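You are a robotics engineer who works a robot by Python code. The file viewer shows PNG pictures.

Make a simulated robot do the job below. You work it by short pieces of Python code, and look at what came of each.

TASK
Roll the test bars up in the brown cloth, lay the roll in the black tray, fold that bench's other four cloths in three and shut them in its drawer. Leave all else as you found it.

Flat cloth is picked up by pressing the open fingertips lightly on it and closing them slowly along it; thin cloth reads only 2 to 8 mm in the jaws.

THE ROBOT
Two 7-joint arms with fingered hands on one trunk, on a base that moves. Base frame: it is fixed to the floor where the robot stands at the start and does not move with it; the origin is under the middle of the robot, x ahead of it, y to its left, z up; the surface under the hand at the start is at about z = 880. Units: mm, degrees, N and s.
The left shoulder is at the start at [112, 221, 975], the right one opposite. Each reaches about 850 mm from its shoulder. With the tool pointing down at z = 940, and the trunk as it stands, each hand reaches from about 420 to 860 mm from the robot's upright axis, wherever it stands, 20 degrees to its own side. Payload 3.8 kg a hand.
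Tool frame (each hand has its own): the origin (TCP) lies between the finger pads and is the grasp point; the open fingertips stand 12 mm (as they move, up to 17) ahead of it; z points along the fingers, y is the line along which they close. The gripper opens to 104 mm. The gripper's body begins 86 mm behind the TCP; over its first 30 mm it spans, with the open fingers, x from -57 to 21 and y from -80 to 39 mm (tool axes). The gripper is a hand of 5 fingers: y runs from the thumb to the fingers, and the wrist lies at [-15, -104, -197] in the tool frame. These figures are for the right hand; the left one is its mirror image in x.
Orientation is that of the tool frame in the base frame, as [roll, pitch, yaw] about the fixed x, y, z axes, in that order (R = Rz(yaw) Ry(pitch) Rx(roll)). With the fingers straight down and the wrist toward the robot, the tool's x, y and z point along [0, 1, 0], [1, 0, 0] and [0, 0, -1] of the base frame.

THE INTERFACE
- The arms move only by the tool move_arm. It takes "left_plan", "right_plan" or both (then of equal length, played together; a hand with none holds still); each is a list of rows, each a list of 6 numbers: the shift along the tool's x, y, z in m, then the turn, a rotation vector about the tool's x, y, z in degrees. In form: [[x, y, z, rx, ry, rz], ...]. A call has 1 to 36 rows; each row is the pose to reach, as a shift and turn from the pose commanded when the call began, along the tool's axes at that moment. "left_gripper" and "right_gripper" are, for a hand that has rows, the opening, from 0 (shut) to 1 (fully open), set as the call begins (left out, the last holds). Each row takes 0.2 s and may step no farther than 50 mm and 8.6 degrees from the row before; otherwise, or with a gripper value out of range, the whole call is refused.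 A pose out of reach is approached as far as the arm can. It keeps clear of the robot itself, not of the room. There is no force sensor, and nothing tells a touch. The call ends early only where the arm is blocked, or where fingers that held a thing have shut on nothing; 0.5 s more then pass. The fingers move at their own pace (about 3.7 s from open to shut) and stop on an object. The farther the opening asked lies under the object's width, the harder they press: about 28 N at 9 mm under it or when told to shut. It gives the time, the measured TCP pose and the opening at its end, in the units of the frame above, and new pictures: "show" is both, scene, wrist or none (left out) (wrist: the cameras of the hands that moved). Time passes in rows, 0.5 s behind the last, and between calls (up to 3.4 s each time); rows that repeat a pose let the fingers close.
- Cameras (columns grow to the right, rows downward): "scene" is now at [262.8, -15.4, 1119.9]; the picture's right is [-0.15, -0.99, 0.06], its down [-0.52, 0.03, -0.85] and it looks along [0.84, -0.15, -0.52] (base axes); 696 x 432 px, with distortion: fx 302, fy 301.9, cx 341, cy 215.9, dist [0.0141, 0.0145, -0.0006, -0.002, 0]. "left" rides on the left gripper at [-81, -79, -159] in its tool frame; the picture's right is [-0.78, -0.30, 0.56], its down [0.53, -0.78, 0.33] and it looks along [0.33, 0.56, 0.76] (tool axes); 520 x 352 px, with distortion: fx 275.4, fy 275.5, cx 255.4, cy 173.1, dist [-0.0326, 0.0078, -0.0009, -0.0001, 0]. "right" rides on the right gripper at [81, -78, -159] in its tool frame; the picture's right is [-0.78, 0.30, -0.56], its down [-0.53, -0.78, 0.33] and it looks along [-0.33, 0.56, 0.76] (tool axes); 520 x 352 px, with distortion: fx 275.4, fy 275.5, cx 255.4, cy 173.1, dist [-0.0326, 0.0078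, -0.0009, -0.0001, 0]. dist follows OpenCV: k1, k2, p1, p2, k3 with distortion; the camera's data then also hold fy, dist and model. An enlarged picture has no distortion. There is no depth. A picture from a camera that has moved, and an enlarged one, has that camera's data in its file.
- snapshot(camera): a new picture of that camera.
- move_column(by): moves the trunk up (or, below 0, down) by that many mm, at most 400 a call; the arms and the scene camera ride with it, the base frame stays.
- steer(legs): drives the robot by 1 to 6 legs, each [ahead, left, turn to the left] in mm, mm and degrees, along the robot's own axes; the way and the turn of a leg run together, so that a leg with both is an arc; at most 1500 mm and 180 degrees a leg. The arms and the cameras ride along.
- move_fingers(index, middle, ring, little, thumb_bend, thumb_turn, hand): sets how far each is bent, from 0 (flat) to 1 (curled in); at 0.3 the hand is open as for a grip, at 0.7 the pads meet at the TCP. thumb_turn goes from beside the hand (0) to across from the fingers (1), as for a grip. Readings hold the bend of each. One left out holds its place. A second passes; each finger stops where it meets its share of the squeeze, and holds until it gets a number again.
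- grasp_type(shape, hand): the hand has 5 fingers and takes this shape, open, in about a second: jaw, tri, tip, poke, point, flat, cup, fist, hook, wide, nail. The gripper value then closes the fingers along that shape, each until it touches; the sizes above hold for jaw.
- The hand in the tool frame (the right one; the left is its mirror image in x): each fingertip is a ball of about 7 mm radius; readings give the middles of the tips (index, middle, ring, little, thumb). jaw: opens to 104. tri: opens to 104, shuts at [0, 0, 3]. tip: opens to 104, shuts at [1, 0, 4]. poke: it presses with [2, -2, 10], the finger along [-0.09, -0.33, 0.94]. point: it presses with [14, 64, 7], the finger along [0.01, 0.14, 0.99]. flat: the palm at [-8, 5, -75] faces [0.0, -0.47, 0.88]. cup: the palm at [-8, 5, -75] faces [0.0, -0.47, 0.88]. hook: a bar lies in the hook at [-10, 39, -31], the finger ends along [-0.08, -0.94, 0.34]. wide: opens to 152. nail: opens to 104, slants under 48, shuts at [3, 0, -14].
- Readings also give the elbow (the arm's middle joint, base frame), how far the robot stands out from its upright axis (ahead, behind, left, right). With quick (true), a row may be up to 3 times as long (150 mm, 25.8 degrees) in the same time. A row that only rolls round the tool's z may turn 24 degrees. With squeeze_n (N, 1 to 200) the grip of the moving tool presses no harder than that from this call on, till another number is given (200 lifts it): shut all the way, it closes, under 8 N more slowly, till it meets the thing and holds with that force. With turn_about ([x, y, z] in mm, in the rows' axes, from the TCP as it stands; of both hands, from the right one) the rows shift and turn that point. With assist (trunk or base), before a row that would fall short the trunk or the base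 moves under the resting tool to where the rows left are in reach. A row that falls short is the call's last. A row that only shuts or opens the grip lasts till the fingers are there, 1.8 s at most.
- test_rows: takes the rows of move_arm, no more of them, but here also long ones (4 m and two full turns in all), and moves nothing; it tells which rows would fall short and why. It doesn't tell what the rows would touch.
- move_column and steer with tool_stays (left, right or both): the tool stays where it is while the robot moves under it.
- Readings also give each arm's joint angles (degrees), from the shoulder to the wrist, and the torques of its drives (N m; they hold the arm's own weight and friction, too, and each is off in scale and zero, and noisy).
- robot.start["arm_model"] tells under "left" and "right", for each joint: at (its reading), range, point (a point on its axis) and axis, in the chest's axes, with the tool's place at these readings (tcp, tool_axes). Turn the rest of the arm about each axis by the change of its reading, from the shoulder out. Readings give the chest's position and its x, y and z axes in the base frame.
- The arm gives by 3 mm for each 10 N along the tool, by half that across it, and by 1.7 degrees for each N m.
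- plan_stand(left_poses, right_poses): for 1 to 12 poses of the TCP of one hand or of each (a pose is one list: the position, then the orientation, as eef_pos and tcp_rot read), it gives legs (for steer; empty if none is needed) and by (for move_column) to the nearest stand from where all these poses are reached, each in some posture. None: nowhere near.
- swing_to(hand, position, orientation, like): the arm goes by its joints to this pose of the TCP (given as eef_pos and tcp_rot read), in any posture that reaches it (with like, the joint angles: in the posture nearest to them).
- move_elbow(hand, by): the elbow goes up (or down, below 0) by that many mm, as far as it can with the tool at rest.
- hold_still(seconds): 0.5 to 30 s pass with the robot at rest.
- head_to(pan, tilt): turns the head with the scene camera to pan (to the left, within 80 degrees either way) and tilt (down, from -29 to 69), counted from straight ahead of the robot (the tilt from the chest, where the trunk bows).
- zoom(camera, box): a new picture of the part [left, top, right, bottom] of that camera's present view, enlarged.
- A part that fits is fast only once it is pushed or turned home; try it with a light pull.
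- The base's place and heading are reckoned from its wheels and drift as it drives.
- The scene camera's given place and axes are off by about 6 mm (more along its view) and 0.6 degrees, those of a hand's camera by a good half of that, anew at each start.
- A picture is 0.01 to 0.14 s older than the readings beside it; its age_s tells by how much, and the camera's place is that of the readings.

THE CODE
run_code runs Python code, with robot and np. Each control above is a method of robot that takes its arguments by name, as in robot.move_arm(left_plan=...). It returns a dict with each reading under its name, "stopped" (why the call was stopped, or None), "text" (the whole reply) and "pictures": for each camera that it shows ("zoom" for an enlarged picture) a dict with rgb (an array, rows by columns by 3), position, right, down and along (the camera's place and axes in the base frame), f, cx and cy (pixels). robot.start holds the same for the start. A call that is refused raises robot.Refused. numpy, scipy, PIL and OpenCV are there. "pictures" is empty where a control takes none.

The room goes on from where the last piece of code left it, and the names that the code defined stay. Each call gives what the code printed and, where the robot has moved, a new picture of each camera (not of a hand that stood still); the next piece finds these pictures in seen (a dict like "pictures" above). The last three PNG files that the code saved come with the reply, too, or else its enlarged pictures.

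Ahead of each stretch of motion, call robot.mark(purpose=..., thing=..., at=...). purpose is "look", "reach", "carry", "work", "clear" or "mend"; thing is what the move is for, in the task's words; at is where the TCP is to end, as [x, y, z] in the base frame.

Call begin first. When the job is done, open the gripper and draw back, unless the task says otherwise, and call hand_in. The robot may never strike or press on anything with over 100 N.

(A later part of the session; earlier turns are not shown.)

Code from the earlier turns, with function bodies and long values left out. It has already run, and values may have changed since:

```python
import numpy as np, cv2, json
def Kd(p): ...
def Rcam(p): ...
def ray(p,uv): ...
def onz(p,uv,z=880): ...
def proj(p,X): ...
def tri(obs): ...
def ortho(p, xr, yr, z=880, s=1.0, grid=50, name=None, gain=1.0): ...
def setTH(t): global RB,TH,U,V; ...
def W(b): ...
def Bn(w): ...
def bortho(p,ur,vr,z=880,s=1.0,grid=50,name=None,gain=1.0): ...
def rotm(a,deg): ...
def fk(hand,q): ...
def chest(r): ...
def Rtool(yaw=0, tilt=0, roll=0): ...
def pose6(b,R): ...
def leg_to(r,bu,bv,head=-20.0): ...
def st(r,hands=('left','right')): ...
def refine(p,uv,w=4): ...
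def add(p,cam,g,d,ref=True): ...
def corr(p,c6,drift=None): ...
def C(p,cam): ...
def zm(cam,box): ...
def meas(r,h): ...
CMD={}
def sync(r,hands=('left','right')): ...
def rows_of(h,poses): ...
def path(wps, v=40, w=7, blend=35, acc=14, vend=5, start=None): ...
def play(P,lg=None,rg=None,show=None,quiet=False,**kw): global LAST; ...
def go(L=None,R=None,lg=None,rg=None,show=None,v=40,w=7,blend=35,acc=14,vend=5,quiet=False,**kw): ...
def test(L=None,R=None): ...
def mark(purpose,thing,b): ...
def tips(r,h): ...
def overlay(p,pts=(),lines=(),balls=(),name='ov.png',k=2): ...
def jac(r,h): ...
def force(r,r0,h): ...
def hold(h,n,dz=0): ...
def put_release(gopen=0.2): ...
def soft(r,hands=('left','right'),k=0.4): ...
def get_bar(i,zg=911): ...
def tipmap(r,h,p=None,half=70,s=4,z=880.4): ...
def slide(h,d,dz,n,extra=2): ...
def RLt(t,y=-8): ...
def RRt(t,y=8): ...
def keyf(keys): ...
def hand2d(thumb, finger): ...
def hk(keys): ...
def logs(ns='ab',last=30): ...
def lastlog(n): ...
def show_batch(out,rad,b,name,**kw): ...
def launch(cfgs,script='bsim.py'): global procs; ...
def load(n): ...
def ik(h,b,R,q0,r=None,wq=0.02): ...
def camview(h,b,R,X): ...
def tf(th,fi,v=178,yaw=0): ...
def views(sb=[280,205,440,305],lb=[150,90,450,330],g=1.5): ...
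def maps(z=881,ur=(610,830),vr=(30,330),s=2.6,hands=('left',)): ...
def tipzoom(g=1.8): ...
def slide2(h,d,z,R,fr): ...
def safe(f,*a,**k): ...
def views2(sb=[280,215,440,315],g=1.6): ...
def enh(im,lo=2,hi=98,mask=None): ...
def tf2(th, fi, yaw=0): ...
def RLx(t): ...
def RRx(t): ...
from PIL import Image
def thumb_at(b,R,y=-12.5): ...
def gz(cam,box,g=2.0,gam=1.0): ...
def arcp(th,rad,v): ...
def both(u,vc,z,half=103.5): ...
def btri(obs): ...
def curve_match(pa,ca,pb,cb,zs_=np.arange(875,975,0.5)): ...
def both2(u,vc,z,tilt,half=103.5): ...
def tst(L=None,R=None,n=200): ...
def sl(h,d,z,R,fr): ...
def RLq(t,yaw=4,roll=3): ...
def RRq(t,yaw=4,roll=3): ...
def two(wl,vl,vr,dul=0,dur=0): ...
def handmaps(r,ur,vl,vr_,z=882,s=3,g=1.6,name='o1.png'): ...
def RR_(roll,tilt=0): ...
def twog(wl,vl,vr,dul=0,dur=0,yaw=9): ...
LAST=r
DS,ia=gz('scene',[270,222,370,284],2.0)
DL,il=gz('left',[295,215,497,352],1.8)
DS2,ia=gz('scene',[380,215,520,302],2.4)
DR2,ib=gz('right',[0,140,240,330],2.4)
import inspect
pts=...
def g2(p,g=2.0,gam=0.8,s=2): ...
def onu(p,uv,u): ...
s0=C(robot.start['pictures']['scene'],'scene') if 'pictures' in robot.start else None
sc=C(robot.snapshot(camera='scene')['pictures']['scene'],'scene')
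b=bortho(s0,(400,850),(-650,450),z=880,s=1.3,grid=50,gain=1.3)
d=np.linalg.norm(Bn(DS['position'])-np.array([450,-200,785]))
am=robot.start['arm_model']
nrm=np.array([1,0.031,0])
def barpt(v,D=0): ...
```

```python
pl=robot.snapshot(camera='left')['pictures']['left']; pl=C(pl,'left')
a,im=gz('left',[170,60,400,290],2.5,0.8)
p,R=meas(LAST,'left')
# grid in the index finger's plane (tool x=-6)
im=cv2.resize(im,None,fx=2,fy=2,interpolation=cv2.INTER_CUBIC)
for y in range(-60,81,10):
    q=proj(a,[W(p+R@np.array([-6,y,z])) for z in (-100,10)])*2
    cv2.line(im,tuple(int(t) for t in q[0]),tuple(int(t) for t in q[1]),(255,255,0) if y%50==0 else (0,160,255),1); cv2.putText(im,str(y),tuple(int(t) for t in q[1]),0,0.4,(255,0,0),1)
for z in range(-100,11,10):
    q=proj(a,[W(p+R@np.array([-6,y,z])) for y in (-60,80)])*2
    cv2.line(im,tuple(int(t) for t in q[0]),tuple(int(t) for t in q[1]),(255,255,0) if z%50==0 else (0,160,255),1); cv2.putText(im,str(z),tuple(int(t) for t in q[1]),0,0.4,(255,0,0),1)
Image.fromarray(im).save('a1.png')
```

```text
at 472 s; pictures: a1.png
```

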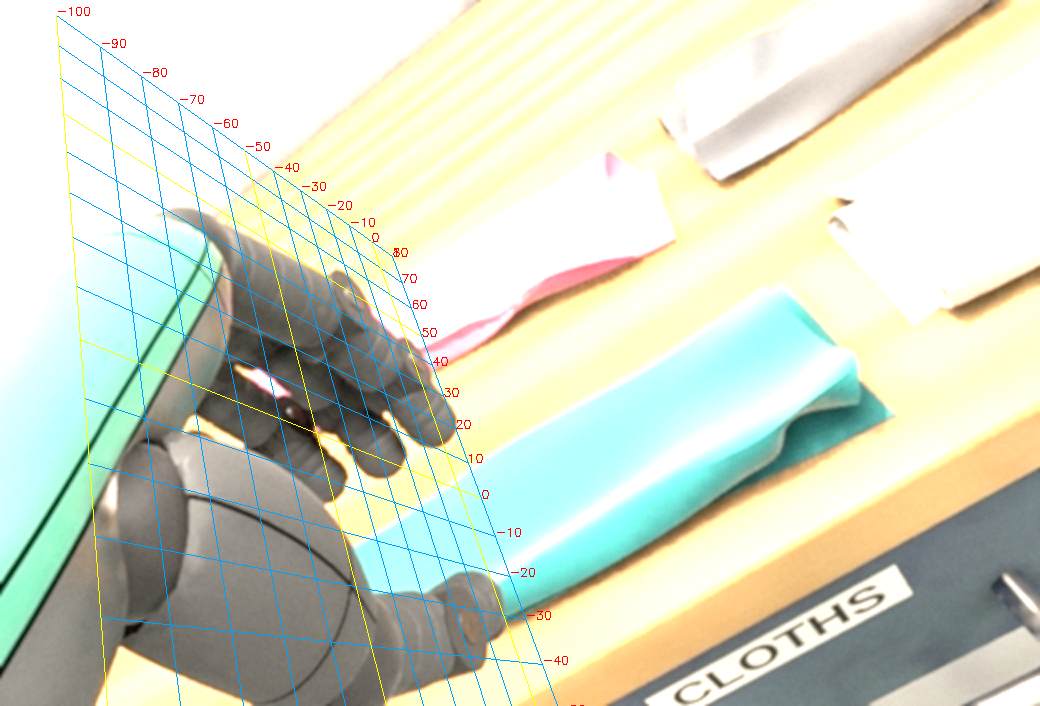

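```python
import re
def pulltest(v0,t1,r1,yw,dz=0,du=0,dv=0):
    o=np.array([du,dv,dz]); g=barpt(v0)+o; R0=Rtool(1.8+yw,42,r1); R1=Rtool(1.8+yw,t1,r1)
    P=path({'left':[(g-R0[:,2]*70,R0),(g,R0),(barpt(v0,80)+o,R1),(barpt(v0,170)+o,R1)]},blend=1)['left']
    n0=len(P); P+=[(barpt(v0,D)+o,R1) for D in range(180,261,10)]
    tx=robot.test_rows(left_plan=rows_of('left',P))['text']
    m=re.search(r'row[s]? (\d+)',tx)
    print((v0,t1,r1,yw,dz,du,dv),'ok to 260' if 'every row' in tx else ('first short D=%d'%(170+10*(int(m.group(1))-n0)), tx[tx.find('('):][:70]))
for a in [(-168,30,0,0),(-168,30,-15,0),(-168,30,-25,0),(-168,30,-15,-15),(-168,30,-25,-15),(-168,25,-15,0)]:
    pulltest(*a); pulltest(*a,dz=45)
```

```text
(-168, 30, 0, 0, 0, 0, 0) ('first short D=150', "(row 11: the arm would meet the robot's body; short by 13.0 mm and 0.0")
(-168, 30, 0, 0, 45, 0, 0) ('first short D=170', "(row 12: the arm would meet the robot's body; short by 3.0 mm and 0.0 ")
(-168, 30, -15, 0, 0, 0, 0) ('first short D=180', "(row 14: the arm would meet the robot's body; short by 12.0 mm and 0.0")
(-168, 30, -15, 0, 45, 0, 0) ('first short D=210', "(row 17: the arm would meet the robot's body; short by 4.0 mm and 0.0 ")
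(-168, 30, -25, 0, 0, 0, 0) ('first short D=210', "(row 18: the arm would meet the robot's body; short by 13.0 mm and 0.0")
(-168, 30, -25, 0, 45, 0, 0) ('first short D=240', "(row 21: the arm would meet the robot's body; short by 12.0 mm and 0.0")
(-168, 30, -15, -15, 0, 0, 0) ('first short D=230', "(row 19: the arm would meet the robot's body; short by 10.0 mm and 0.0")
(-168, 30, -15, -15, 45, 0, 0) ok to 260
(-168, 30, -25, -15, 0, 0, 0) ('first short D=230', "(row 19: the arm would meet the robot's body; short by 10.0 mm and 0.0")
(-168, 30, -25, -15, 45, 0, 0) ok to 260
(-168, 25, -15, 0, 0, 0, 0) ('first short D=220', "(row 19: the arm would meet the robot's body; short by 4.0 mm and 0.0 ")
(-168, 25, -15, 0, 45, 0, 0) ('first short D=220', "(row 18: the arm would meet the robot's body; short by 9.0 mm and 0.0 ")
at 472 s; pictures: scene
```

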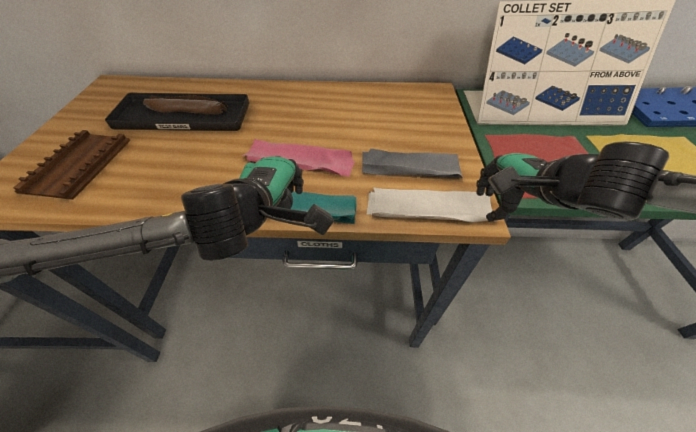

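```python
def ttest(name,wl,wr,dz=0):
    o=np.array([0,0,dz])
    P=path({'left':[(p+o,R) for p,R in wl],'right':[(p+o,R) for p,R in wr]},v=48,w=8,blend=20,acc=48,vend=48)
    print(name,dz,len(P['left'])); 
    ok=tst(P['left'][:36],P['right'][:36],260)
    if not ok: print([(i+1,P['left'][i][0].round().tolist()) for i in range(0,len(P['left']),2)])
A=lambda u,v,z:np.array([u,v,z],float)
for dz in (0,45):
    for nm,(ul,vl,ur,vr) in dict(teal=(548,-30,548,-253),white=(572,-325,572,-558),pink=(732,-10,692,-235),grey=(700,-305,700,-510)).items():
        h=(vl-vr)/2
        wl=[(A(ul,vl,897),RLq(1)),(A(ul,vl,970),RLq(1)),(A(420,-203+h,960),RLq(-5)),(A(385,-203+h,830),RLq(-5)),(A(325,-203+h,775),RLq(-15)),(A(350,-203+h,900),RLq(-10))]
        wr=[(A(ur,vr,897),RRq(1)),(A(ur,vr,970),RRq(1)),(A(420,-203-h,960),RRq(-5)),(A(385,-203-h,830),RRq(-5)),(A(325,-203-h,775),RRq(-15)),(A(350,-203-h,900),RRq(-10))]
        ttest(nm,wl,wr,dz)
```

```text
teal 0 17
    ['every row is in reach']
white 0 19
    ['every row is in reach']
pink 0 22
    ['every row is in reach']
grey 0 22
    ['every row is in reach']
teal 45 17
    ['every row is in reach']
white 45 18
    ['every row is in reach']
pink 45 22
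    ['every row is in reach']
grey 45 21
    ['every row is in reach']
at 472 s; pictures: scene
```

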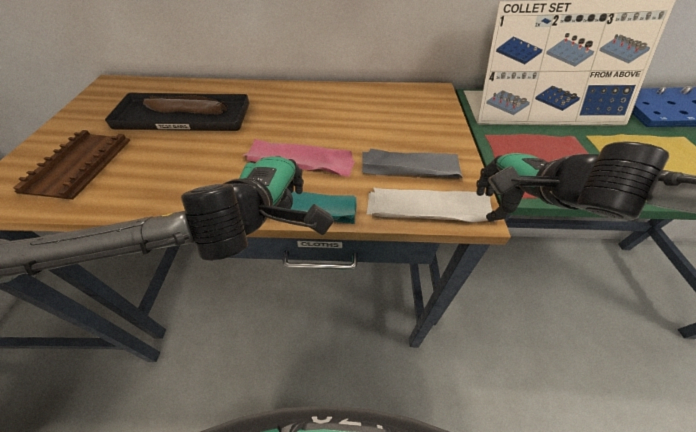

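```python
def Rh(th,ph): return Rtool(1.8,th,0)@rotm([0,1,0],-ph)
def pulltest(v0,t1,ph,dz=0):
    o=np.array([0,0,dz]); g=barpt(v0)+o; R0=Rh(42,ph); R1=Rh(t1,ph)
    P=path({'left':[(g-R0[:,2]*70,R0),(g,R0),(barpt(v0,80)+o,R1),(barpt(v0,170)+o,R1)]},blend=1)['left']
    n0=len(P); P+=[(barpt(v0,D)+o,R1) for D in range(180,261,10)]
    tx=robot.test_rows(left_plan=rows_of('left',P))['text']
    m=re.search(r'row[s]? (\d+)',tx)
    print((v0,t1,ph,dz),'ok to 260' if 'every row' in tx else ('first short D=%d'%(170+10*(int(m.group(1))-n0)), tx[tx.find('('):][:70]))
for a in [(-187,33,15),(-187,33,20),(-187,33,25),(-187,33,30),(-187,40,30)]:
    for dz in (0,45,80): pulltest(*a,dz=dz)
```

```text
(-187, 33, 15, 0) ('first short D=160', "(row 12: the arm would meet the robot's body; short by 20.0 mm and 0.0")
(-187, 33, 15, 45) ('first short D=220', "(row 17: the arm would meet the robot's body; short by 13.0 mm and 0.0")
(-187, 33, 15, 80) ('first short D=200', "(row 15: the arm would meet the robot's body; short by 4.0 mm and 0.0 ")
(-187, 33, 20, 0) ('first short D=170', "(row 13: the arm would meet the robot's body; short by 6.0 mm and 0.0 ")
(-187, 33, 20, 45) ('first short D=250', "(row 21: the arm would meet the robot's body; short by 11.0 mm and 0.0")
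(-187, 33, 20, 80) ('first short D=220', "(row 18: the arm would meet the robot's body; short by 9.0 mm and 0.0 ")
(-187, 33, 25, 0) ('first short D=210', "(row 17: the arm would meet the robot's body; short by 13.0 mm and 0.0")
(-187, 33, 25, 45) ('first short D=260', "(row 22: the arm would meet the robot's body; short by 10.0 mm and 0.0")
(-187, 33, 25, 80) ('first short D=260', "(row 22: the arm would meet the robot's body; short by 7.0 mm and 0.0 ")
(-187, 33, 30, 0) ('first short D=220', "(row 19: the arm would meet the robot's body; short by 10.0 mm and 0.0")
(-187, 33, 30, 45) ('first short D=260', "(row 23: the arm would meet the robot's body; short by 9.0 mm and 0.0 ")
(-187, 33, 30, 80) ok to 260
(-187, 40, 30, 0) ('first short D=210', "(row 18: the arm would meet the robot's body; short by 10.0 mm and 0.0")
(-187, 40, 30, 45) ('first short D=250', "(row 22: the arm would meet the robot's body; short by 6.0 mm and 0.0 ")
(-187, 40, 30, 80) ok to 260
at 472 s; pictures: scene
```

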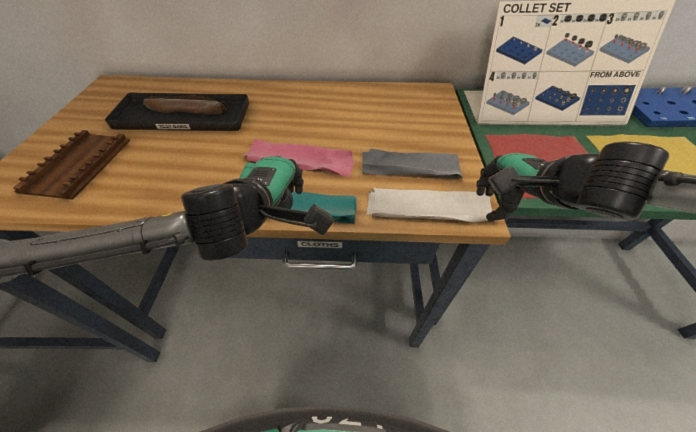

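```python
g=barpt(-187); R0=Rh(42,23); zz=Rtool(1.8,42,0)[:,2]
mark('reach','drawer handle',g)
r=robot.move_column(by=-45); LAST=r; sync(r); st(r); print(r['chest position'],r['chest axes'],r['stands out'])
pre=g-zz*55
P=path({'left':[(pre,R0)]})
if tst(P['left']):
    r=play(P,lg=0.27)
    print(tips(r,'left').round(1))
```

```text
t 473.5 stop None base [  29.9 -275.8] -19.4 chest z 1227.2
left [ 466.4 -173.1  956.8] y [ 0.94 -0.05  0.34] z [ 0.34 -0.08 -0.94] open 30.7 q [18.9, 42.8, -41.3, 136.2, -0.4, -74.6, 56.6] elb [ 133.  128. 1011.]
right [ 496.2 -511.3  946.3] y [0.99 0.07 0.14] z [ 0.14  0.06 -0.99] open 39.1 q [50.6, 76.6, -63.0, 127.4, 36.4, -53.2, 61.4] elb [ 137. -776. 1171.]
[-80.8, -266.1, 1227.2] [[0.94, -0.3347, -0.0665], [0.3354, 0.9421, 0.0001], [0.0626, -0.0224, 0.9978]] [530.0, 360.0, 480.0, 570.0]
    ['every row is in reach']
left t 475.3 at [ 424.  -187.9  823.9] err [ 0.3  0.3 -2. ] rot err [ 0.1 -0.  -0. ] open 28.5 q [-16, 37, -35, 115, -82, -26, 120]
[[ 440.7 -193.9  836.9]
 [ 445.2 -179.1  831.8]
 [ 447.  -160.8  830.9]
 [ 443.5 -144.   835.1]
 [ 409.6 -189.   807.6]]
at 475 s; pictures: scene, right, left
```

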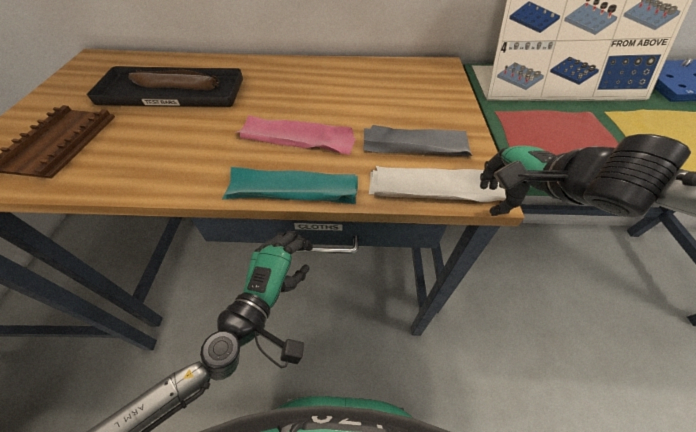

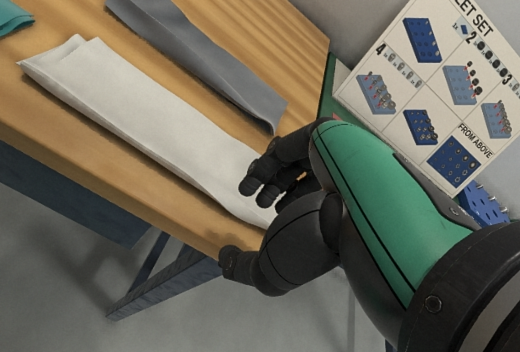

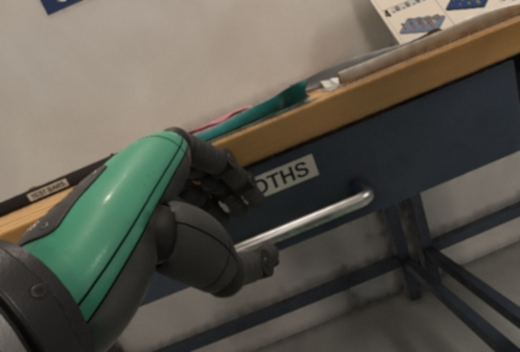

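```python
a,im=gz('left',[220,130,400,270],2.5,0.8); DL3=a
Image.fromarray(cv2.resize(im,None,fx=2,fy=2,interpolation=cv2.INTER_CUBIC)).save('a1.png'); print(a['rgb'].shape,Bn(a['position']))
for X in [barpt(-200),barpt(-270),[500,-285,785]]: print(proj(a,W(X))*2)
sc=C(seen['scene'],'scene')
print([Bn(onz(sc,(345,397),z)).round() for z in (850,785,740,650,550)])
print([ (Bn(onz(sc,(287,404),z))-Bn(onz(sc,(408,410),z))).round() for z in (850,785,740,650,550)])
for z in (760,800,850):
    Rr=Rtool(0,-45,0)
    P=path({'left':[(A(340,-250,z),Rr),(A(260,-276,z),Rr)]},v=48,w=8,acc=48,vend=48)['left']; n0=len(P)
    P+=[(A(u,-276,z),Rr) for u in range(250,99,-10)]
    tx=robot.test_rows(left_plan=rows_of('left',P))['text']; m=re.search(r'row[s]? (\d+)',tx)
    print(z,n0,'ok' if 'every row' in tx else (260-10*(int(m.group(1))-n0),tx[:200]))
```

```text
(353, 520, 3) [ 245.26377278 -205.4114061   904.38706206]
[[389.87396348 545.53839904]]
[[768.61533155 403.55725219]]
[[762.64655897 307.90580037]]
[array([ 190., -275.,  850.]), array([ 197., -275.,  785.]), array([ 202., -275.,  740.]), array([ 213., -275.,  650.]), array([ 224., -275.,  550.])]
[array([ -4., 166.,   0.]), array([ -5., 188.,   0.]), array([ -5., 203.,   0.]), array([ -6., 234.,   0.]), array([ -7., 268.,   0.])]
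760 13 (200, "left hand would fall short: row 19, 20, 21, 22, 23, 24, 25, 26, 27, 28, 29 (row 19: the arm would meet the robot's body; short by 11.0 mm and 0.0 degrees; no clear posture reaches the last pose from h")
800 13 (170, "left hand would fall short: row 22, 23, 24, 25, 26, 27, 28, 29 (row 22: the arm would meet the robot's body; short by 7.0 mm and 0.0 degrees; no clear posture reaches the last pose from here; it does ")
850 13 ok
at 475 s; pictures: scene, a1.png
```

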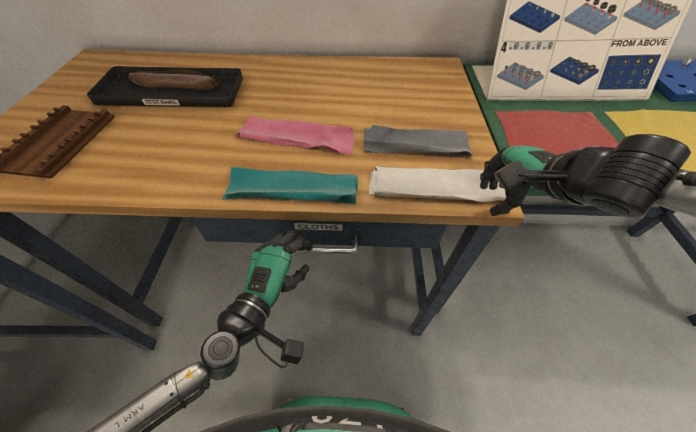

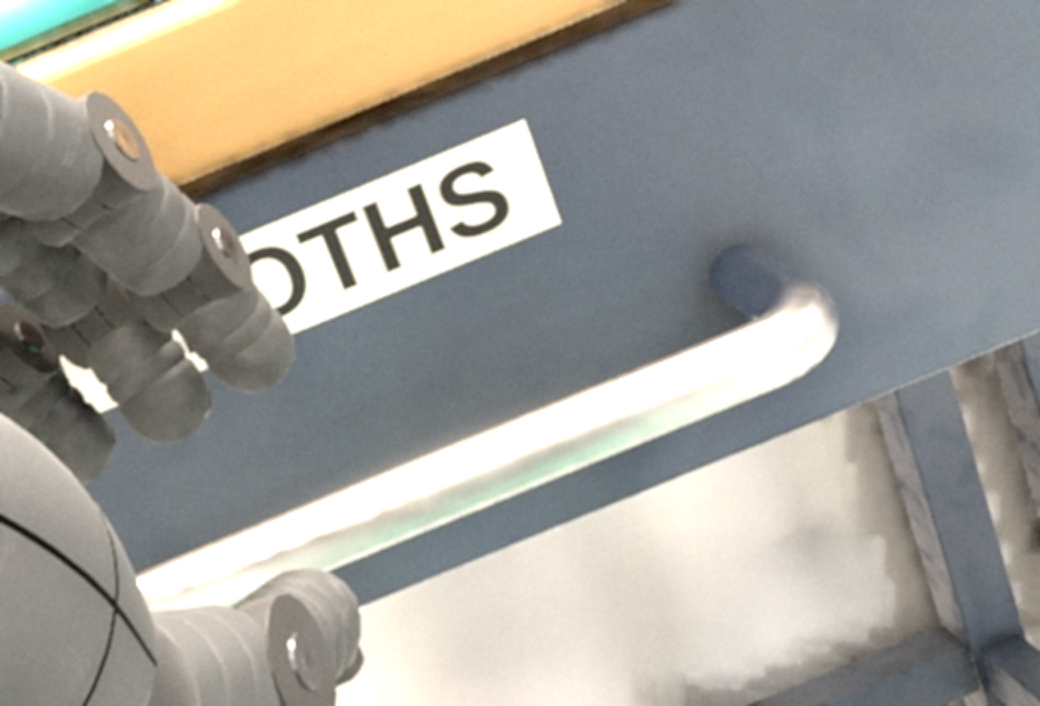

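```python
for k,uv in dict(TR=(525,119),BR=(562,224),rootR=(740,275)).items():
    print(k,btri([(DL,np.array(pts[k][1])/2),(DL3,np.array(uv)/2)]),btri([(DS,pts[k][0]),(DL3,np.array(uv)/2)]))
cb=np.array([(250,625),(825,345)])/2
print(curve_match(DL3,np.array([(250,570),(390,512),(560,441),(740,367)])/2,DL,cb,np.arange(760,820,0.25)))
print(curve_match(DL3,np.array([(250,570),(390,512),(560,441),(740,367)])/2,DS,[(140,303),(555,316)],np.arange(760,820,0.25)))
# drawer's bottom edge, bench underside
print(onu(DL3,(350,237),499),onu(DL3,(200,51),493),onu(DL3,(200,60),499))
```

```text
TR (array([ 495.2, -253.3,  839.3]), ([2.5, 2.5],)) (array([ 493.2, -250.1,  840.1]), ([0.3, 0.3],))
BR (array([ 495.7, -254. ,  817.2]), ([2.4, 2.4],)) (array([ 493. , -250.6,  818.5]), ([0.4, 0.4],))
rootR (array([ 494.7, -283.1,  795.3]), ([2.1, 2.1],)) (array([ 493.6, -279.9,  796.3]), ([0.7, 0.7],))
[[ 4.569e+02 -1.763e+02  7.918e+02  4.000e-01]
 [ 4.577e+02 -2.021e+02  7.928e+02  2.000e-01]
 [ 4.582e+02 -2.332e+02  7.942e+02  3.000e-01]
 [ 4.589e+02 -2.658e+02  7.955e+02  3.000e-01]]
[[ 4.574e+02 -1.763e+02  7.915e+02  4.000e-01]
 [ 4.572e+02 -2.021e+02  7.930e+02  2.000e-01]
 [ 4.572e+02 -2.331e+02  7.948e+02  3.000e-01]
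 [ 4.574e+02 -2.654e+02  7.962e+02  5.000e-01]]
[ 499.  -263.4  755.6] [ 493.  -229.6  851.3] [ 499.  -229.1  846.8]
at 475 s; pictures: none, as the robot has not moved
```

```python
bar0=A(457.3,-187,792.5); g=bar0+zz*2.5+A(0,0,1.5)
mark('reach','drawer handle',g)
r0=LAST
P=path({'left':[(g-zz*28,R0),(g,R0)]},v=20,acc=10,vend=4,blend=12)
if tst(P['left']):
    r=play(P); print(tips(r,'left').round(1),force(r,r0,'left'))
    a,im=gz('left',[180,130,340,290],2.5,0.8); Image.fromarray(cv2.resize(im,None,fx=2,fy=2,interpolation=cv2.INTER_CUBIC)).save('a1.png')
    if np.linalg.norm(meas(r,'left')[0]-g)<4:
        r=play({'left':hold('left',1)},lg=0,squeeze_n=25); print(np.array(r['left_fingertips']),r['left_bend'])
        a,im=gz('left',[180,130,340,290],2.5,0.8); Image.fromarray(cv2.resize(im,None,fx=2,fy=2,interpolation=cv2.INTER_CUBIC)).save('a2.png')
```

```text
['every row is in reach']
left t 476.6 at [ 459.8 -186.6  790.6] err [ 0.8  0.3 -1.5] rot err [ 0.1 -0.  -0. ] open 28.5 q [-9, 33, -37, 104, -90, -24, 129]
[[ 476.4 -192.6  803.6]
 [ 481.  -177.9  798.5]
 [ 482.7 -159.5  797.6]
 [ 479.2 -142.7  801.8]
 [ 445.3 -187.7  774.3]] [-4.6  1.6  1.9]
left t 478.5 at [ 461.  -186.7  788.8] err [ 2.1  0.3 -3.3] rot err [ 0.2  0.  -0.2] open 6.8 q [-9, 33, -37, 104, -90, -24, 130]
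[[ -6.3  12.8   4.5]
 [ 11.4   9.    2.9]
 [ 26.6   4.4  -0.8]
 [ 42.5  10.5 -12.6]
 [ -1.3  -6.6   2. ]] [0.66, 0.69, 0.71, 0.7, 0.69, 1.0]
at 479 s; pictures: scene, left, a1.png, a2.png
```

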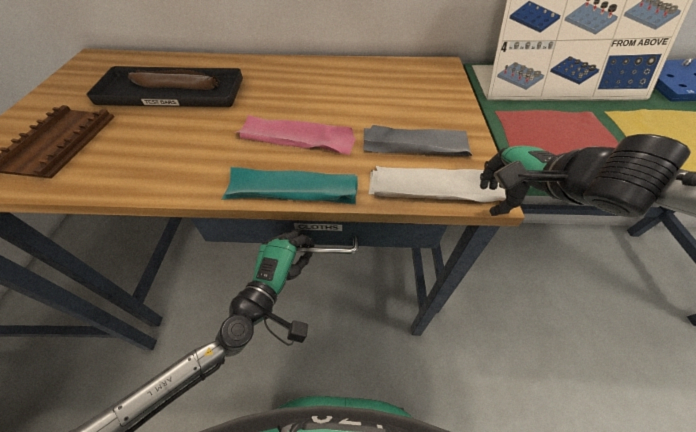

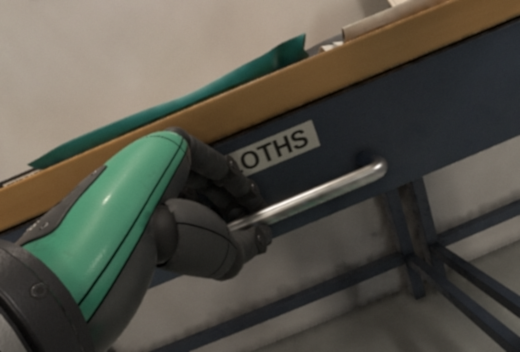

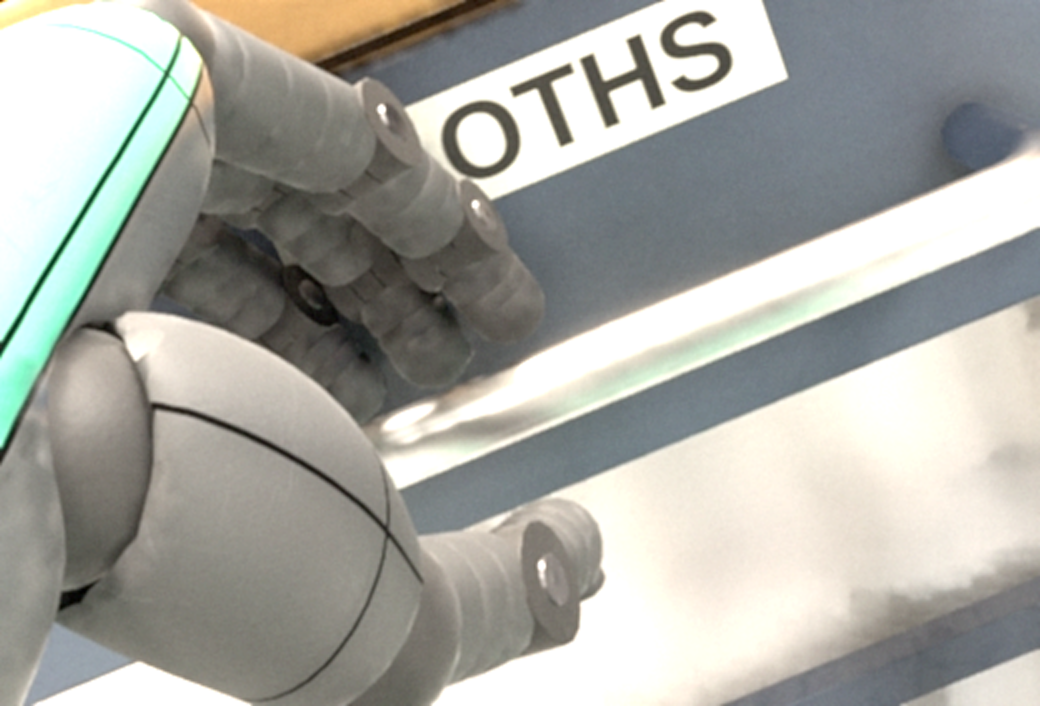

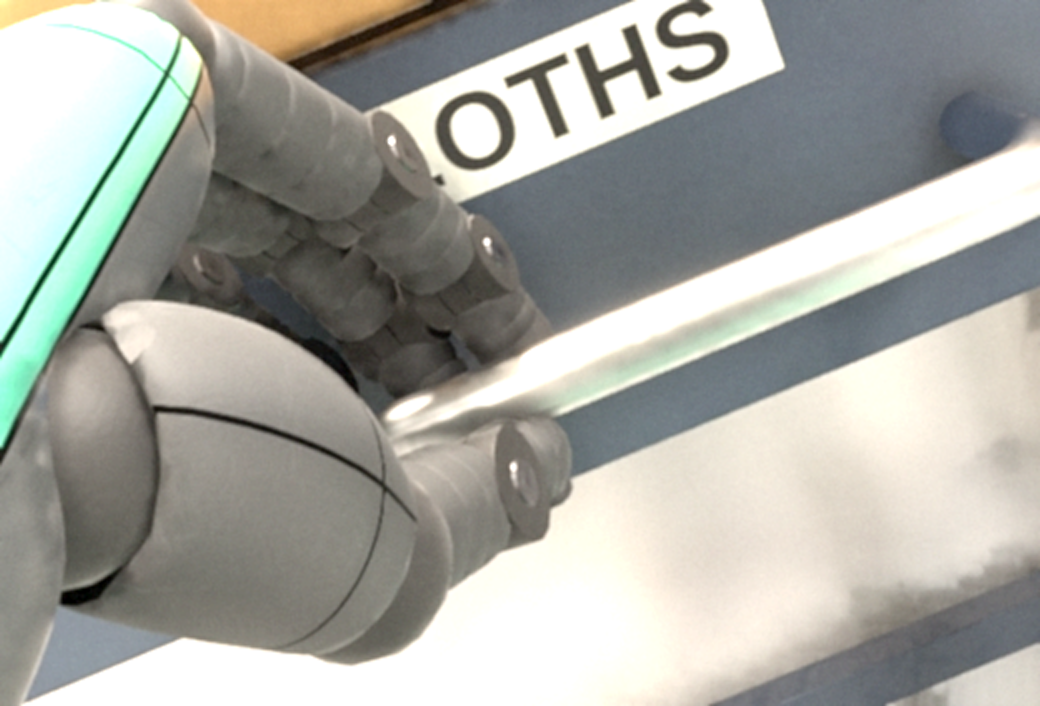

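```python
g0=CMD['left'][0].copy()+A(1,0,-1); R1=Rh(35,23); DD=228
mark('work','drawer',g0-nrm*DD)
r0=LAST
P1=[(g0-nrm*d,R0) for d in (4,11)]
full=path({'left':[(g0-nrm*110,Rh(38,23)),(g0-nrm*DD,R1)]},v=22,acc=7,vend=4,start={'left':P1[-1]})['left']
if tst(P1+full):
    r=play({'left':P1}); print(force(r,r0,'left'))
    e=meas(r,'left')[0]-P1[-1][0]
    if e[0]<5.5 and r['left_opening']>4:
        r=play({'left':full}); print(np.array(r['left_fingertips']))
```

```text
['every row is in reach']
left t 479.3 at [ 450.4 -186.4  788.6] err [ 1.4  0.9 -2.5] rot err [ 0.2  0.  -0.2] open 6.2 q [-10, 34, -37, 105, -90, -25, 130]
[ 3.6 -1.8 -1.4]
left t 482.4 at [ 234.2 -191.3  786.9] err [ 2.2  2.7 -4.2] rot err [0.5 0.2 0.2] open 5.6 q [-39, 46, -44, 122, -103, -44, 133]
[[ -8.   12.5   3.6]
 [ 11.3   7.8   3.4]
 [ 28.4   4.3  -0.7]
 [ 43.2   9.  -12.2]
 [ -0.9  -7.2   1.9]]
at 482 s; pictures: scene, left
```

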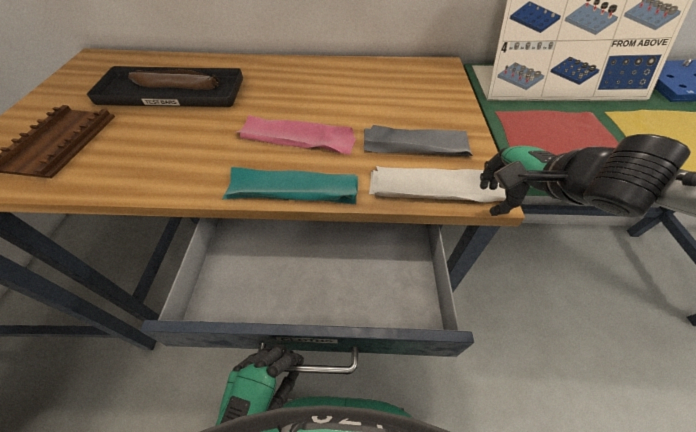

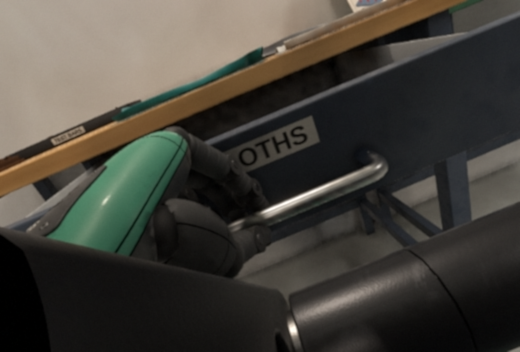

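```python
a,im=gz('scene',[130,150,540,380],1.6,0.85); DI=a
Image.fromarray(cv2.resize(im,None,fx=2,fy=2,interpolation=cv2.INTER_CUBIC)).save('a1.png')
a,im=gz('scene',[210,100,500,220],1.3,0.9); ST=a
Image.fromarray(bortho(a,(480,810),(-600,50),z=884,s=2.2,grid=20,gain=1.3)).save('a2.png')
a,im=gz('right',[0,100,260,352],2.2,0.8); DIr=a
Image.fromarray(cv2.resize(im,None,fx=2,fy=2,interpolation=cv2.INTER_CUBIC)).save('a3.png')
```

```text
at 482 s; pictures: a1.png, a2.png, a3.png
```

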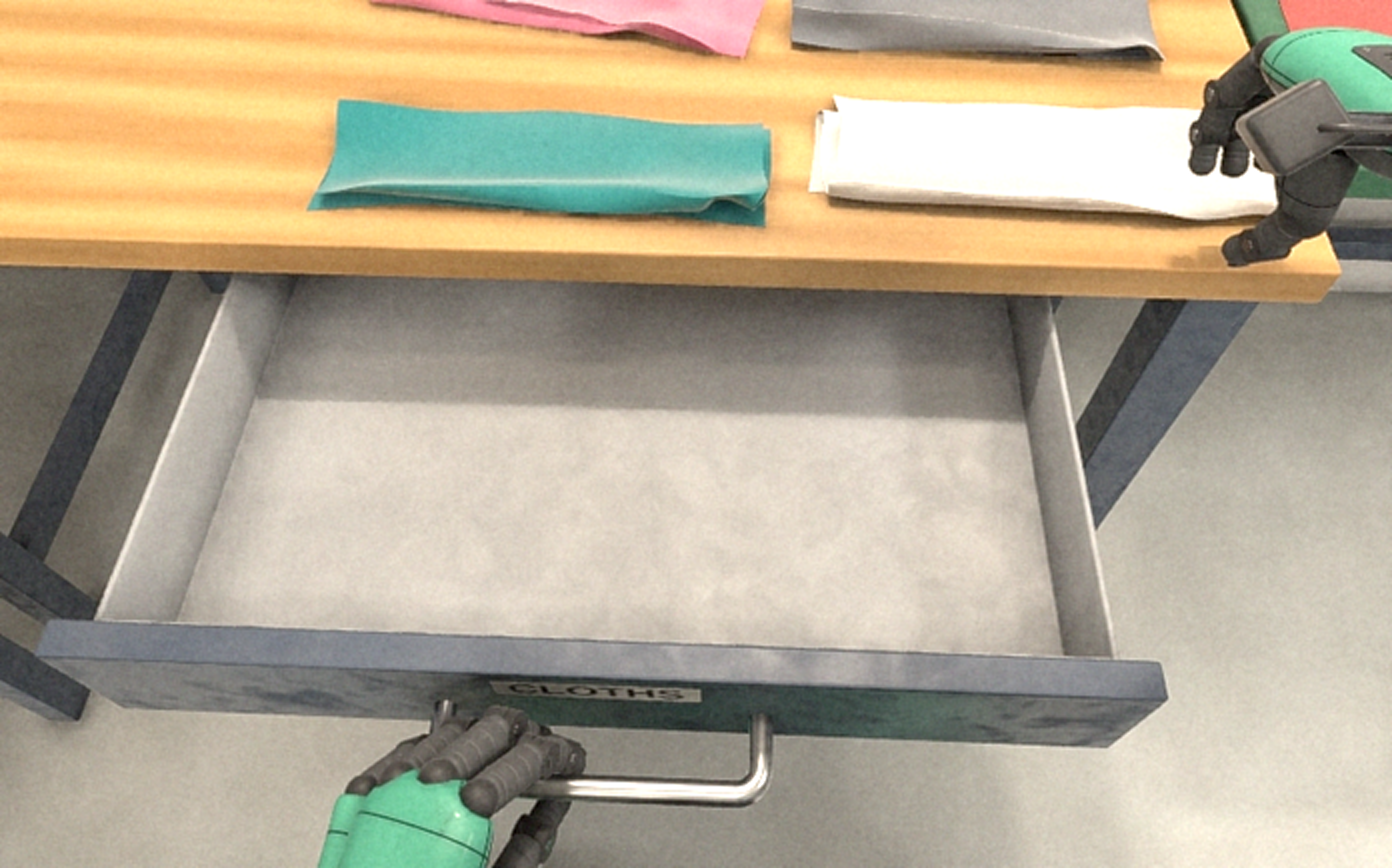

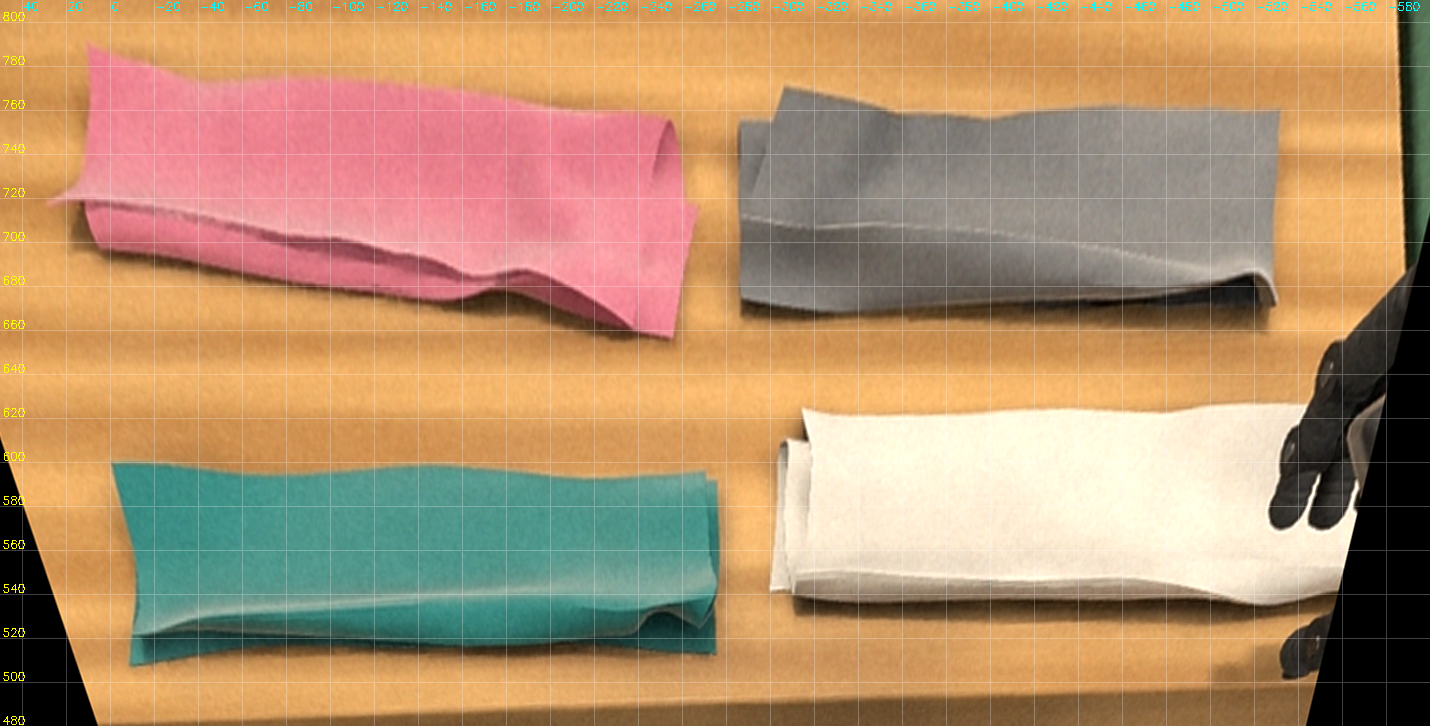

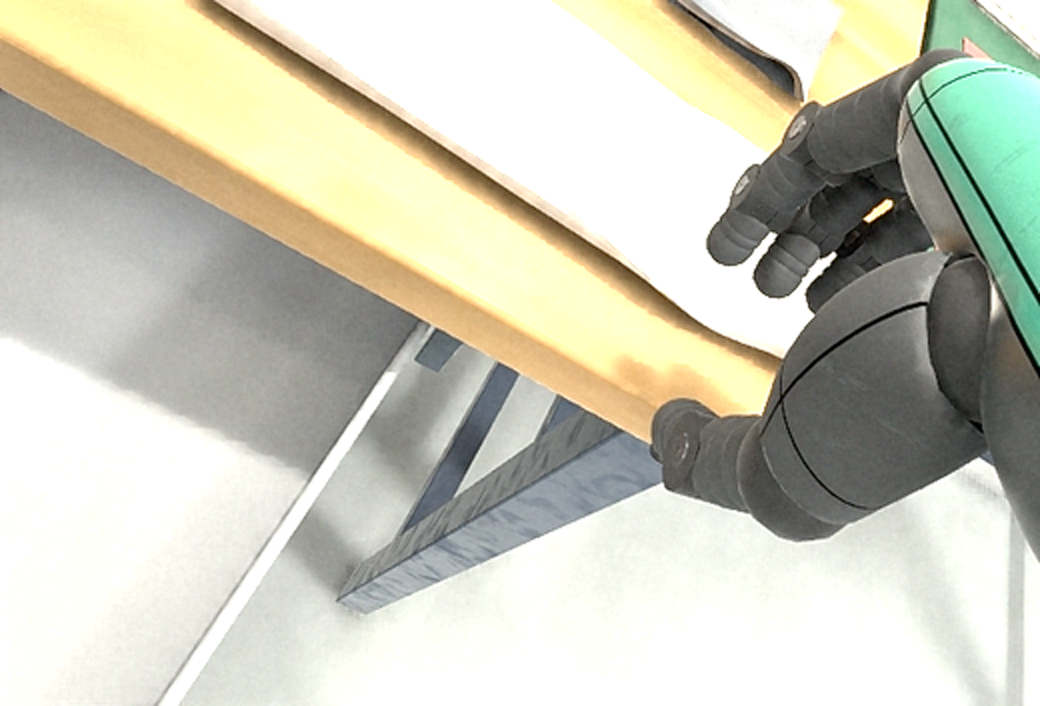

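```python
h2=lambda L:np.array(L,float)/2
print('front top',[Bn(onz(DI,uv,848)).round(1) for uv in h2([(48,621),(1161,661),(35,654),(1168,698)])])
for z in (748,752,756): print('front bottom',z,[Bn(onz(DI,uv,z)).round(1) for uv in h2([(123,707),(1108,746)])])
print(curve_match(DIr,h2([(390,378),(280,535),(185,680)]),DI,h2([(1051,297),(1112,659)]),np.arange(790,860,0.25)))
for z in (830,836,842): print('wall top',z,[Bn(onz(DI,uv,z)).round(1) for uv in h2([(235,274),(99,621),(1049,297),(1110,659)])])
for z in (752,758,764): print('floor',z,[Bn(onz(DI,uv,z)).round(1) for uv in h2([(296,277),(177,623),(1007,295),(1062,657)])])
```

```text
front top [array([276. ,  55.4, 848. ]), array([ 293.7, -469.4,  848. ]), array([260.7,  54.4, 848. ]), array([ 277.3, -469.4,  848. ])]
front bottom 748 [array([262.3,  59.8, 748. ]), array([ 279.4, -472.4,  748. ])]
front bottom 752 [array([261.4,  57.5, 752. ]), array([ 278.4, -471.1,  752. ])]
front bottom 756 [array([260.5,  55.3, 756. ]), array([ 277.5, -469.7,  756. ])]
[[ 4.860e+02 -4.493e+02  8.362e+02  1.000e-01]
 [ 4.344e+02 -4.496e+02  8.370e+02  2.000e-01]
 [ 3.991e+02 -4.512e+02  8.330e+02  1.000e-01]]
wall top 830 [array([497.4,  50.2, 830. ]), array([283. ,  42.3, 830. ]), array([ 513.6, -450. ,  830. ]), array([ 298.8, -452.3,  830. ])]
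wall top 836 [array([493.1,  46.4, 836. ]), array([281.2,  38.5, 836. ]), array([ 509.1, -447.9,  836. ]), array([ 296.9, -450.2,  836. ])]
wall top 842 [array([488.8,  42.6, 842. ]), array([279.4,  34.8, 842. ]), array([ 504.7, -445.9,  842. ]), array([ 294.9, -448.1,  842. ])]
floor 752 [array([553.2,  55.3, 752. ]), array([307.7,  45.7, 752. ]), array([ 571.3, -447.7,  752. ]), array([ 323.3, -453. ,  752. ])]
floor 758 [array([548.9,  51.9, 758. ]), array([305.9,  42.4, 758. ]), array([ 566.8, -445.9,  758. ]), array([ 321.3, -451.2,  758. ])]
floor 764 [array([544.6,  48.6, 764. ]), array([304.1,  39.2, 764. ]), array([ 562.4, -444.2,  764. ]), array([ 319.4, -449.4,  764. ])]
at 482 s; pictures: none, as the robot has not moved
```

```python
HG=(CMD['left'][0].copy(),CMD['left'][1].copy()); HGm=meas(LAST,'left')
p0=HGm[0]+A(-1,0,1.5); Rg=CMD['left'][1]
pr,Rr=CMD['right']
wl=[(p0+A(-7,2,32),Rg),(p0+A(5,35,115),Rh(22,18)),(A(430,-60,965),RLq(3)),(A(540,-32,945),RLq(1))]
wr=[(pr+A(0,0,2),Rr),(pr+A(0,20,12),Rr),(A(505,-330,965),RRq(3)),(A(542,-254,945),RRq(1))]
S={'left':(p0,Rg),'right':(pr,Rr)}
P=path({'left':wl,'right':wr},start=S,blend=[14,45,45])
print(len(P['left']))
if tst([(p0,Rg)]+P['left'],[(pr,Rr)]+P['right'],300):
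    mark('clear','drawer handle',wl[1][0])
    r=play({'left':[(p0,Rg)]},lg=0.27)
    if r['left_opening']<22: r=play({'left':hold('left',1)})
    k=5
    r=play({h:P[h][:k] for h in P},quiet=True)
    mark('reach','teal cloth',A(548,-32,897))
    r=play({h:P[h][k:] for h in P},lg=0.41,rg=0.41)
    handmaps(r,(480,640),(-110,30),(-310,-170),z=884,s=4.5,g=1.6,name='a1.png')
```

```text
14
    ['left hand would fall short: row 5, 6, 7, 8, 9, 10, 11, 12, 13, 14, 15 (row 5: joint 4 at its end (1 is at the shoulder); short by 37.0 mm and 6.0 degrees; another posture of the arm reaches the last pose; with assist the robot looks for a place from which the rows are in reach)']
at 482 s; pictures: scene
```

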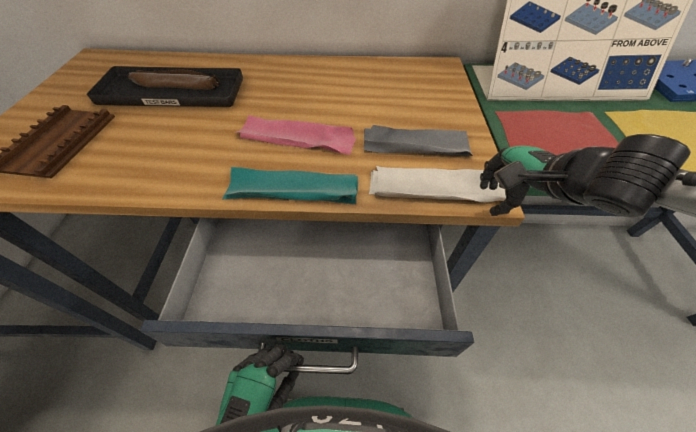

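```python
wl=[(p0+A(-7,1,32),Rg),(p0+A(-5,8,98),Rh(42,23)),(A(350,-130,905),Rh(30,14)),(A(465,-60,950),RLq(8)),(A(540,-32,945),RLq(1))]
wr=[(pr+A(0,0,2),Rr),(pr+A(0,15,10),Rr),(A(500,-410,965),RRq(5)),(A(520,-310,962),RRq(2)),(A(542,-254,945),RRq(1))]
P=path({'left':wl,'right':wr},start=S,blend=[14,20,45,45])
print(len(P['left']))
for p,R in P['left']: print(p.round(),'thumb',(p+R@A(0,-21,3)).round(),'wrist',(p+R@A(15,-104,-197)).round())
if tst([(p0,Rg)]+P['left'],[(pr,Rr)]+P['right'],300): print('ok')
```

```text
14
[ 230. -191.  802.] thumb [ 215. -193.  787.] wrist [  42. -106.  886.]
[ 227. -189.  829.] thumb [ 211. -191.  814.] wrist [  37. -105.  910.]
[ 228. -185.  868.] thumb [ 213. -187.  852.] wrist [  32. -101.  935.]
[ 252. -173.  890.] thumb [ 237. -175.  874.] wrist [ 55. -93. 961.]
[ 287. -158.  895.] thumb [ 272. -159.  881.] wrist [ 94. -86. 981.]
[ 322. -142.  901.] thumb [ 306. -143.  887.] wrist [ 133.  -79. 1001.]
[ 357. -125.  909.] thumb [ 339. -126.  897.] wrist [ 175.  -69. 1026.]
[ 389. -106.  920.] thumb [ 371. -107.  909.] wrist [ 220.  -56. 1057.]
[421. -87. 933.] thumb [401. -87. 924.] wrist [ 267.  -43. 1089.]
[453. -68. 943.] thumb [433. -67. 937.] wrist [ 316.  -31. 1116.]
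[488. -52. 948.] thumb [468. -51. 943.] wrist [ 366.  -18. 1132.]
[518. -40. 946.] thumb [497. -39. 942.] wrist [ 406.   -7. 1137.]
[535. -34. 945.] thumb [515. -32. 942.] wrist [ 4.290e+02 -1.000e+00  1.139e+03]
[540. -32. 945.] thumb [519. -31. 942.] wrist [4.350e+02 1.000e+00 1.139e+03]
    ['left hand would fall short: row 7, 8, 9, 10, 11, 12, 13, 14, 15 (row 7: joint 4 at its end (1 is at the shoulder); short by 38.0 mm and 4.0 degrees; another posture of the arm reaches the last pose; with assist the robot looks for a place from which the rows are in reach)']
at 482 s; pictures: scene
```

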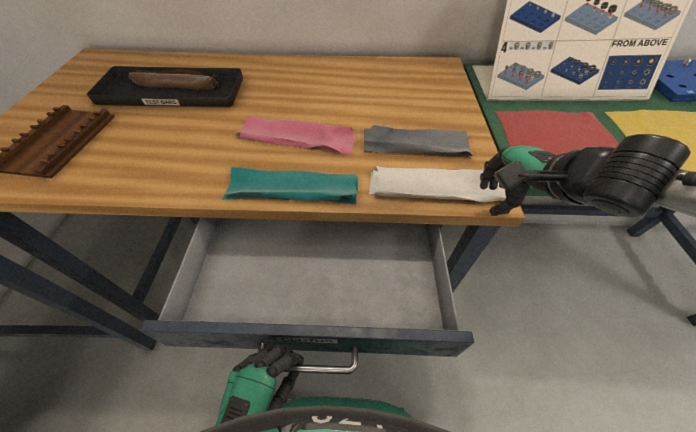

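```python
cp,cR=chest(LAST); SH={h:Bn(cp+cR@np.array(am[h]['point'][1])) for h in ('left','right')}; print(SH)
wl=[(p0+A(-7,1,32),Rg),(p0+A(-5,6,96),Rh(48,23)),(A(400,-130,895),Rh(46,14)),(A(480,-65,935),Rtool(-2,20,-6)),(A(540,-32,945),RLq(1))]
P=path({'left':wl,'right':wr},start=S,blend=[14,20,45,45])
print(len(P['left']))
for p,R in P['left']: w=p+R@A(15,-104,-197); print(p.round(),'thumb',(p+R@A(0,-21,3)).round(),'wrist',w.round(),np.linalg.norm(w-SH['left']).round())
if tst([(p0,Rg)]+P['left'],[(pr,Rr)]+P['right'],300): print('ok')
```

```text
{'left': array([  54.45405027,  -55.36495315, 1224.61972   ]), 'right': array([  57.60382093, -497.54907357, 1224.91793   ])}
16
[ 230. -191.  802.] thumb [ 215. -193.  788.] wrist [  42. -106.  886.] 343.0
[ 227. -190.  829.] thumb [ 211. -191.  814.] wrist [  35. -105.  907.] 322.0
[ 228. -187.  864.] thumb [ 214. -189.  847.] wrist [  28. -102.  918.] 311.0
[ 250. -178.  886.] thumb [ 238. -180.  868.] wrist [ 47. -97. 928.] 300.0
[ 288. -166.  888.] thumb [ 276. -167.  871.] wrist [ 83. -91. 934.] 294.0
[ 325. -154.  890.] thumb [ 313. -155.  873.] wrist [119. -86. 940.] 294.0
[ 363. -142.  893.] thumb [ 351. -143.  876.] wrist [155. -80. 945.] 298.0
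[ 399. -127.  898.] thumb [ 386. -128.  882.] wrist [193. -71. 962.] 297.0
[ 426. -109.  908.] thumb [ 412. -109.  893.] wrist [228. -58. 996.] 286.0
[447. -92. 918.] thumb [430. -92. 905.] wrist [ 259.  -47. 1030.] 282.0
[467. -76. 928.] thumb [449. -76. 917.] wrist [ 294.  -35. 1063.] 290.0
[488. -61. 936.] thumb [469. -61. 926.] wrist [ 332.  -24. 1090.] 310.0
[510. -49. 940.] thumb [490. -48. 933.] wrist [ 373.  -13. 1113.] 340.0
[527. -39. 943.] thumb [507. -38. 938.] wrist [ 408.   -5. 1129.] 370.0
[537. -33. 945.] thumb [516. -32. 941.] wrist [ 4.290e+02 -1.000e+00  1.137e+03] 389.0
[540. -32. 945.] thumb [519. -31. 942.] wrist [4.350e+02 1.000e+00 1.139e+03] 394.0
    ['every row is in reach']
ok
at 482 s; pictures: scene
```

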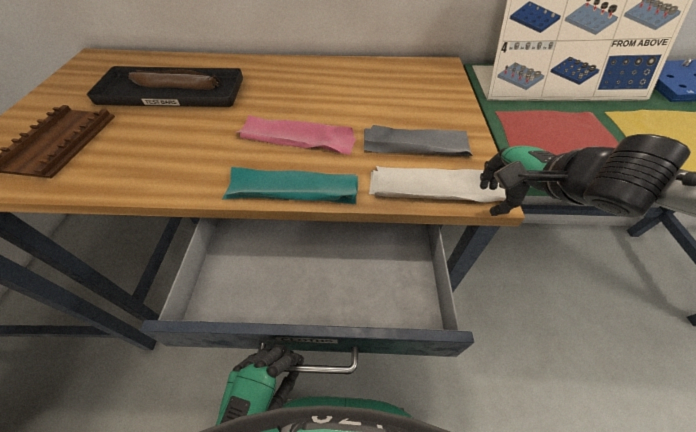

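```python
wl=[(p0+A(-7,1,32),Rg),(p0+A(-5,6,118),Rh(48,23)),(A(400,-130,912),Rh(46,14)),(A(480,-65,940),Rtool(-2,20,-6)),(A(540,-32,945),RLq(1))]
P=path({'left':wl,'right':wr},start=S,blend=[14,20,45,45])
for p,R in P['left'][:8]: w=p+R@A(15,-104,-197); print(p.round(),'thumb',(p+R@A(0,-21,3)).round(),np.linalg.norm(w-SH['left']).round())
if tst([(p0,Rg)]+P['left'],[(pr,Rr)]+P['right'],300):
    mark('clear','drawer handle',wl[1][0])
    r=play({'left':[(p0,Rg)]*3},lg=0.27)
    if r['left_opening']<22: r=play({'left':hold('left',1)})
    k=6
    r=play({h:P[h][:k] for h in P},quiet=True)
    mark('reach','teal cloth',A(548,-32,897))
    r=play({h:P[h][k:] for h in P},lg=0.41,rg=0.41)
    handmaps(r,(480,640),(-110,30),(-310,-170),z=884,s=4.5,g=1.6,name='a1.png')
```

```text
[ 230. -191.  801.] thumb [ 215. -193.  787.] 343.0
[ 227. -190.  827.] thumb [ 211. -192.  813.] 321.0
[ 227. -188.  865.] thumb [ 213. -189.  849.] 303.0
[ 233. -184.  901.] thumb [ 221. -186.  884.] 285.0
[ 267. -173.  908.] thumb [ 255. -174.  890.] 276.0
[ 303. -161.  909.] thumb [ 291. -163.  892.] 274.0
[ 339. -150.  910.] thumb [ 327. -151.  893.] 277.0
[ 375. -138.  912.] thumb [ 362. -139.  894.] 283.0
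    ["left hand would fall short: row 4 (row 4: the arm would meet the robot's body; short by 21.0 mm and 3.0 degrees; another posture of the arm reaches the last pose; with assist the robot looks for a place from which the rows are in reach)"]
at 482 s; pictures: scene
```

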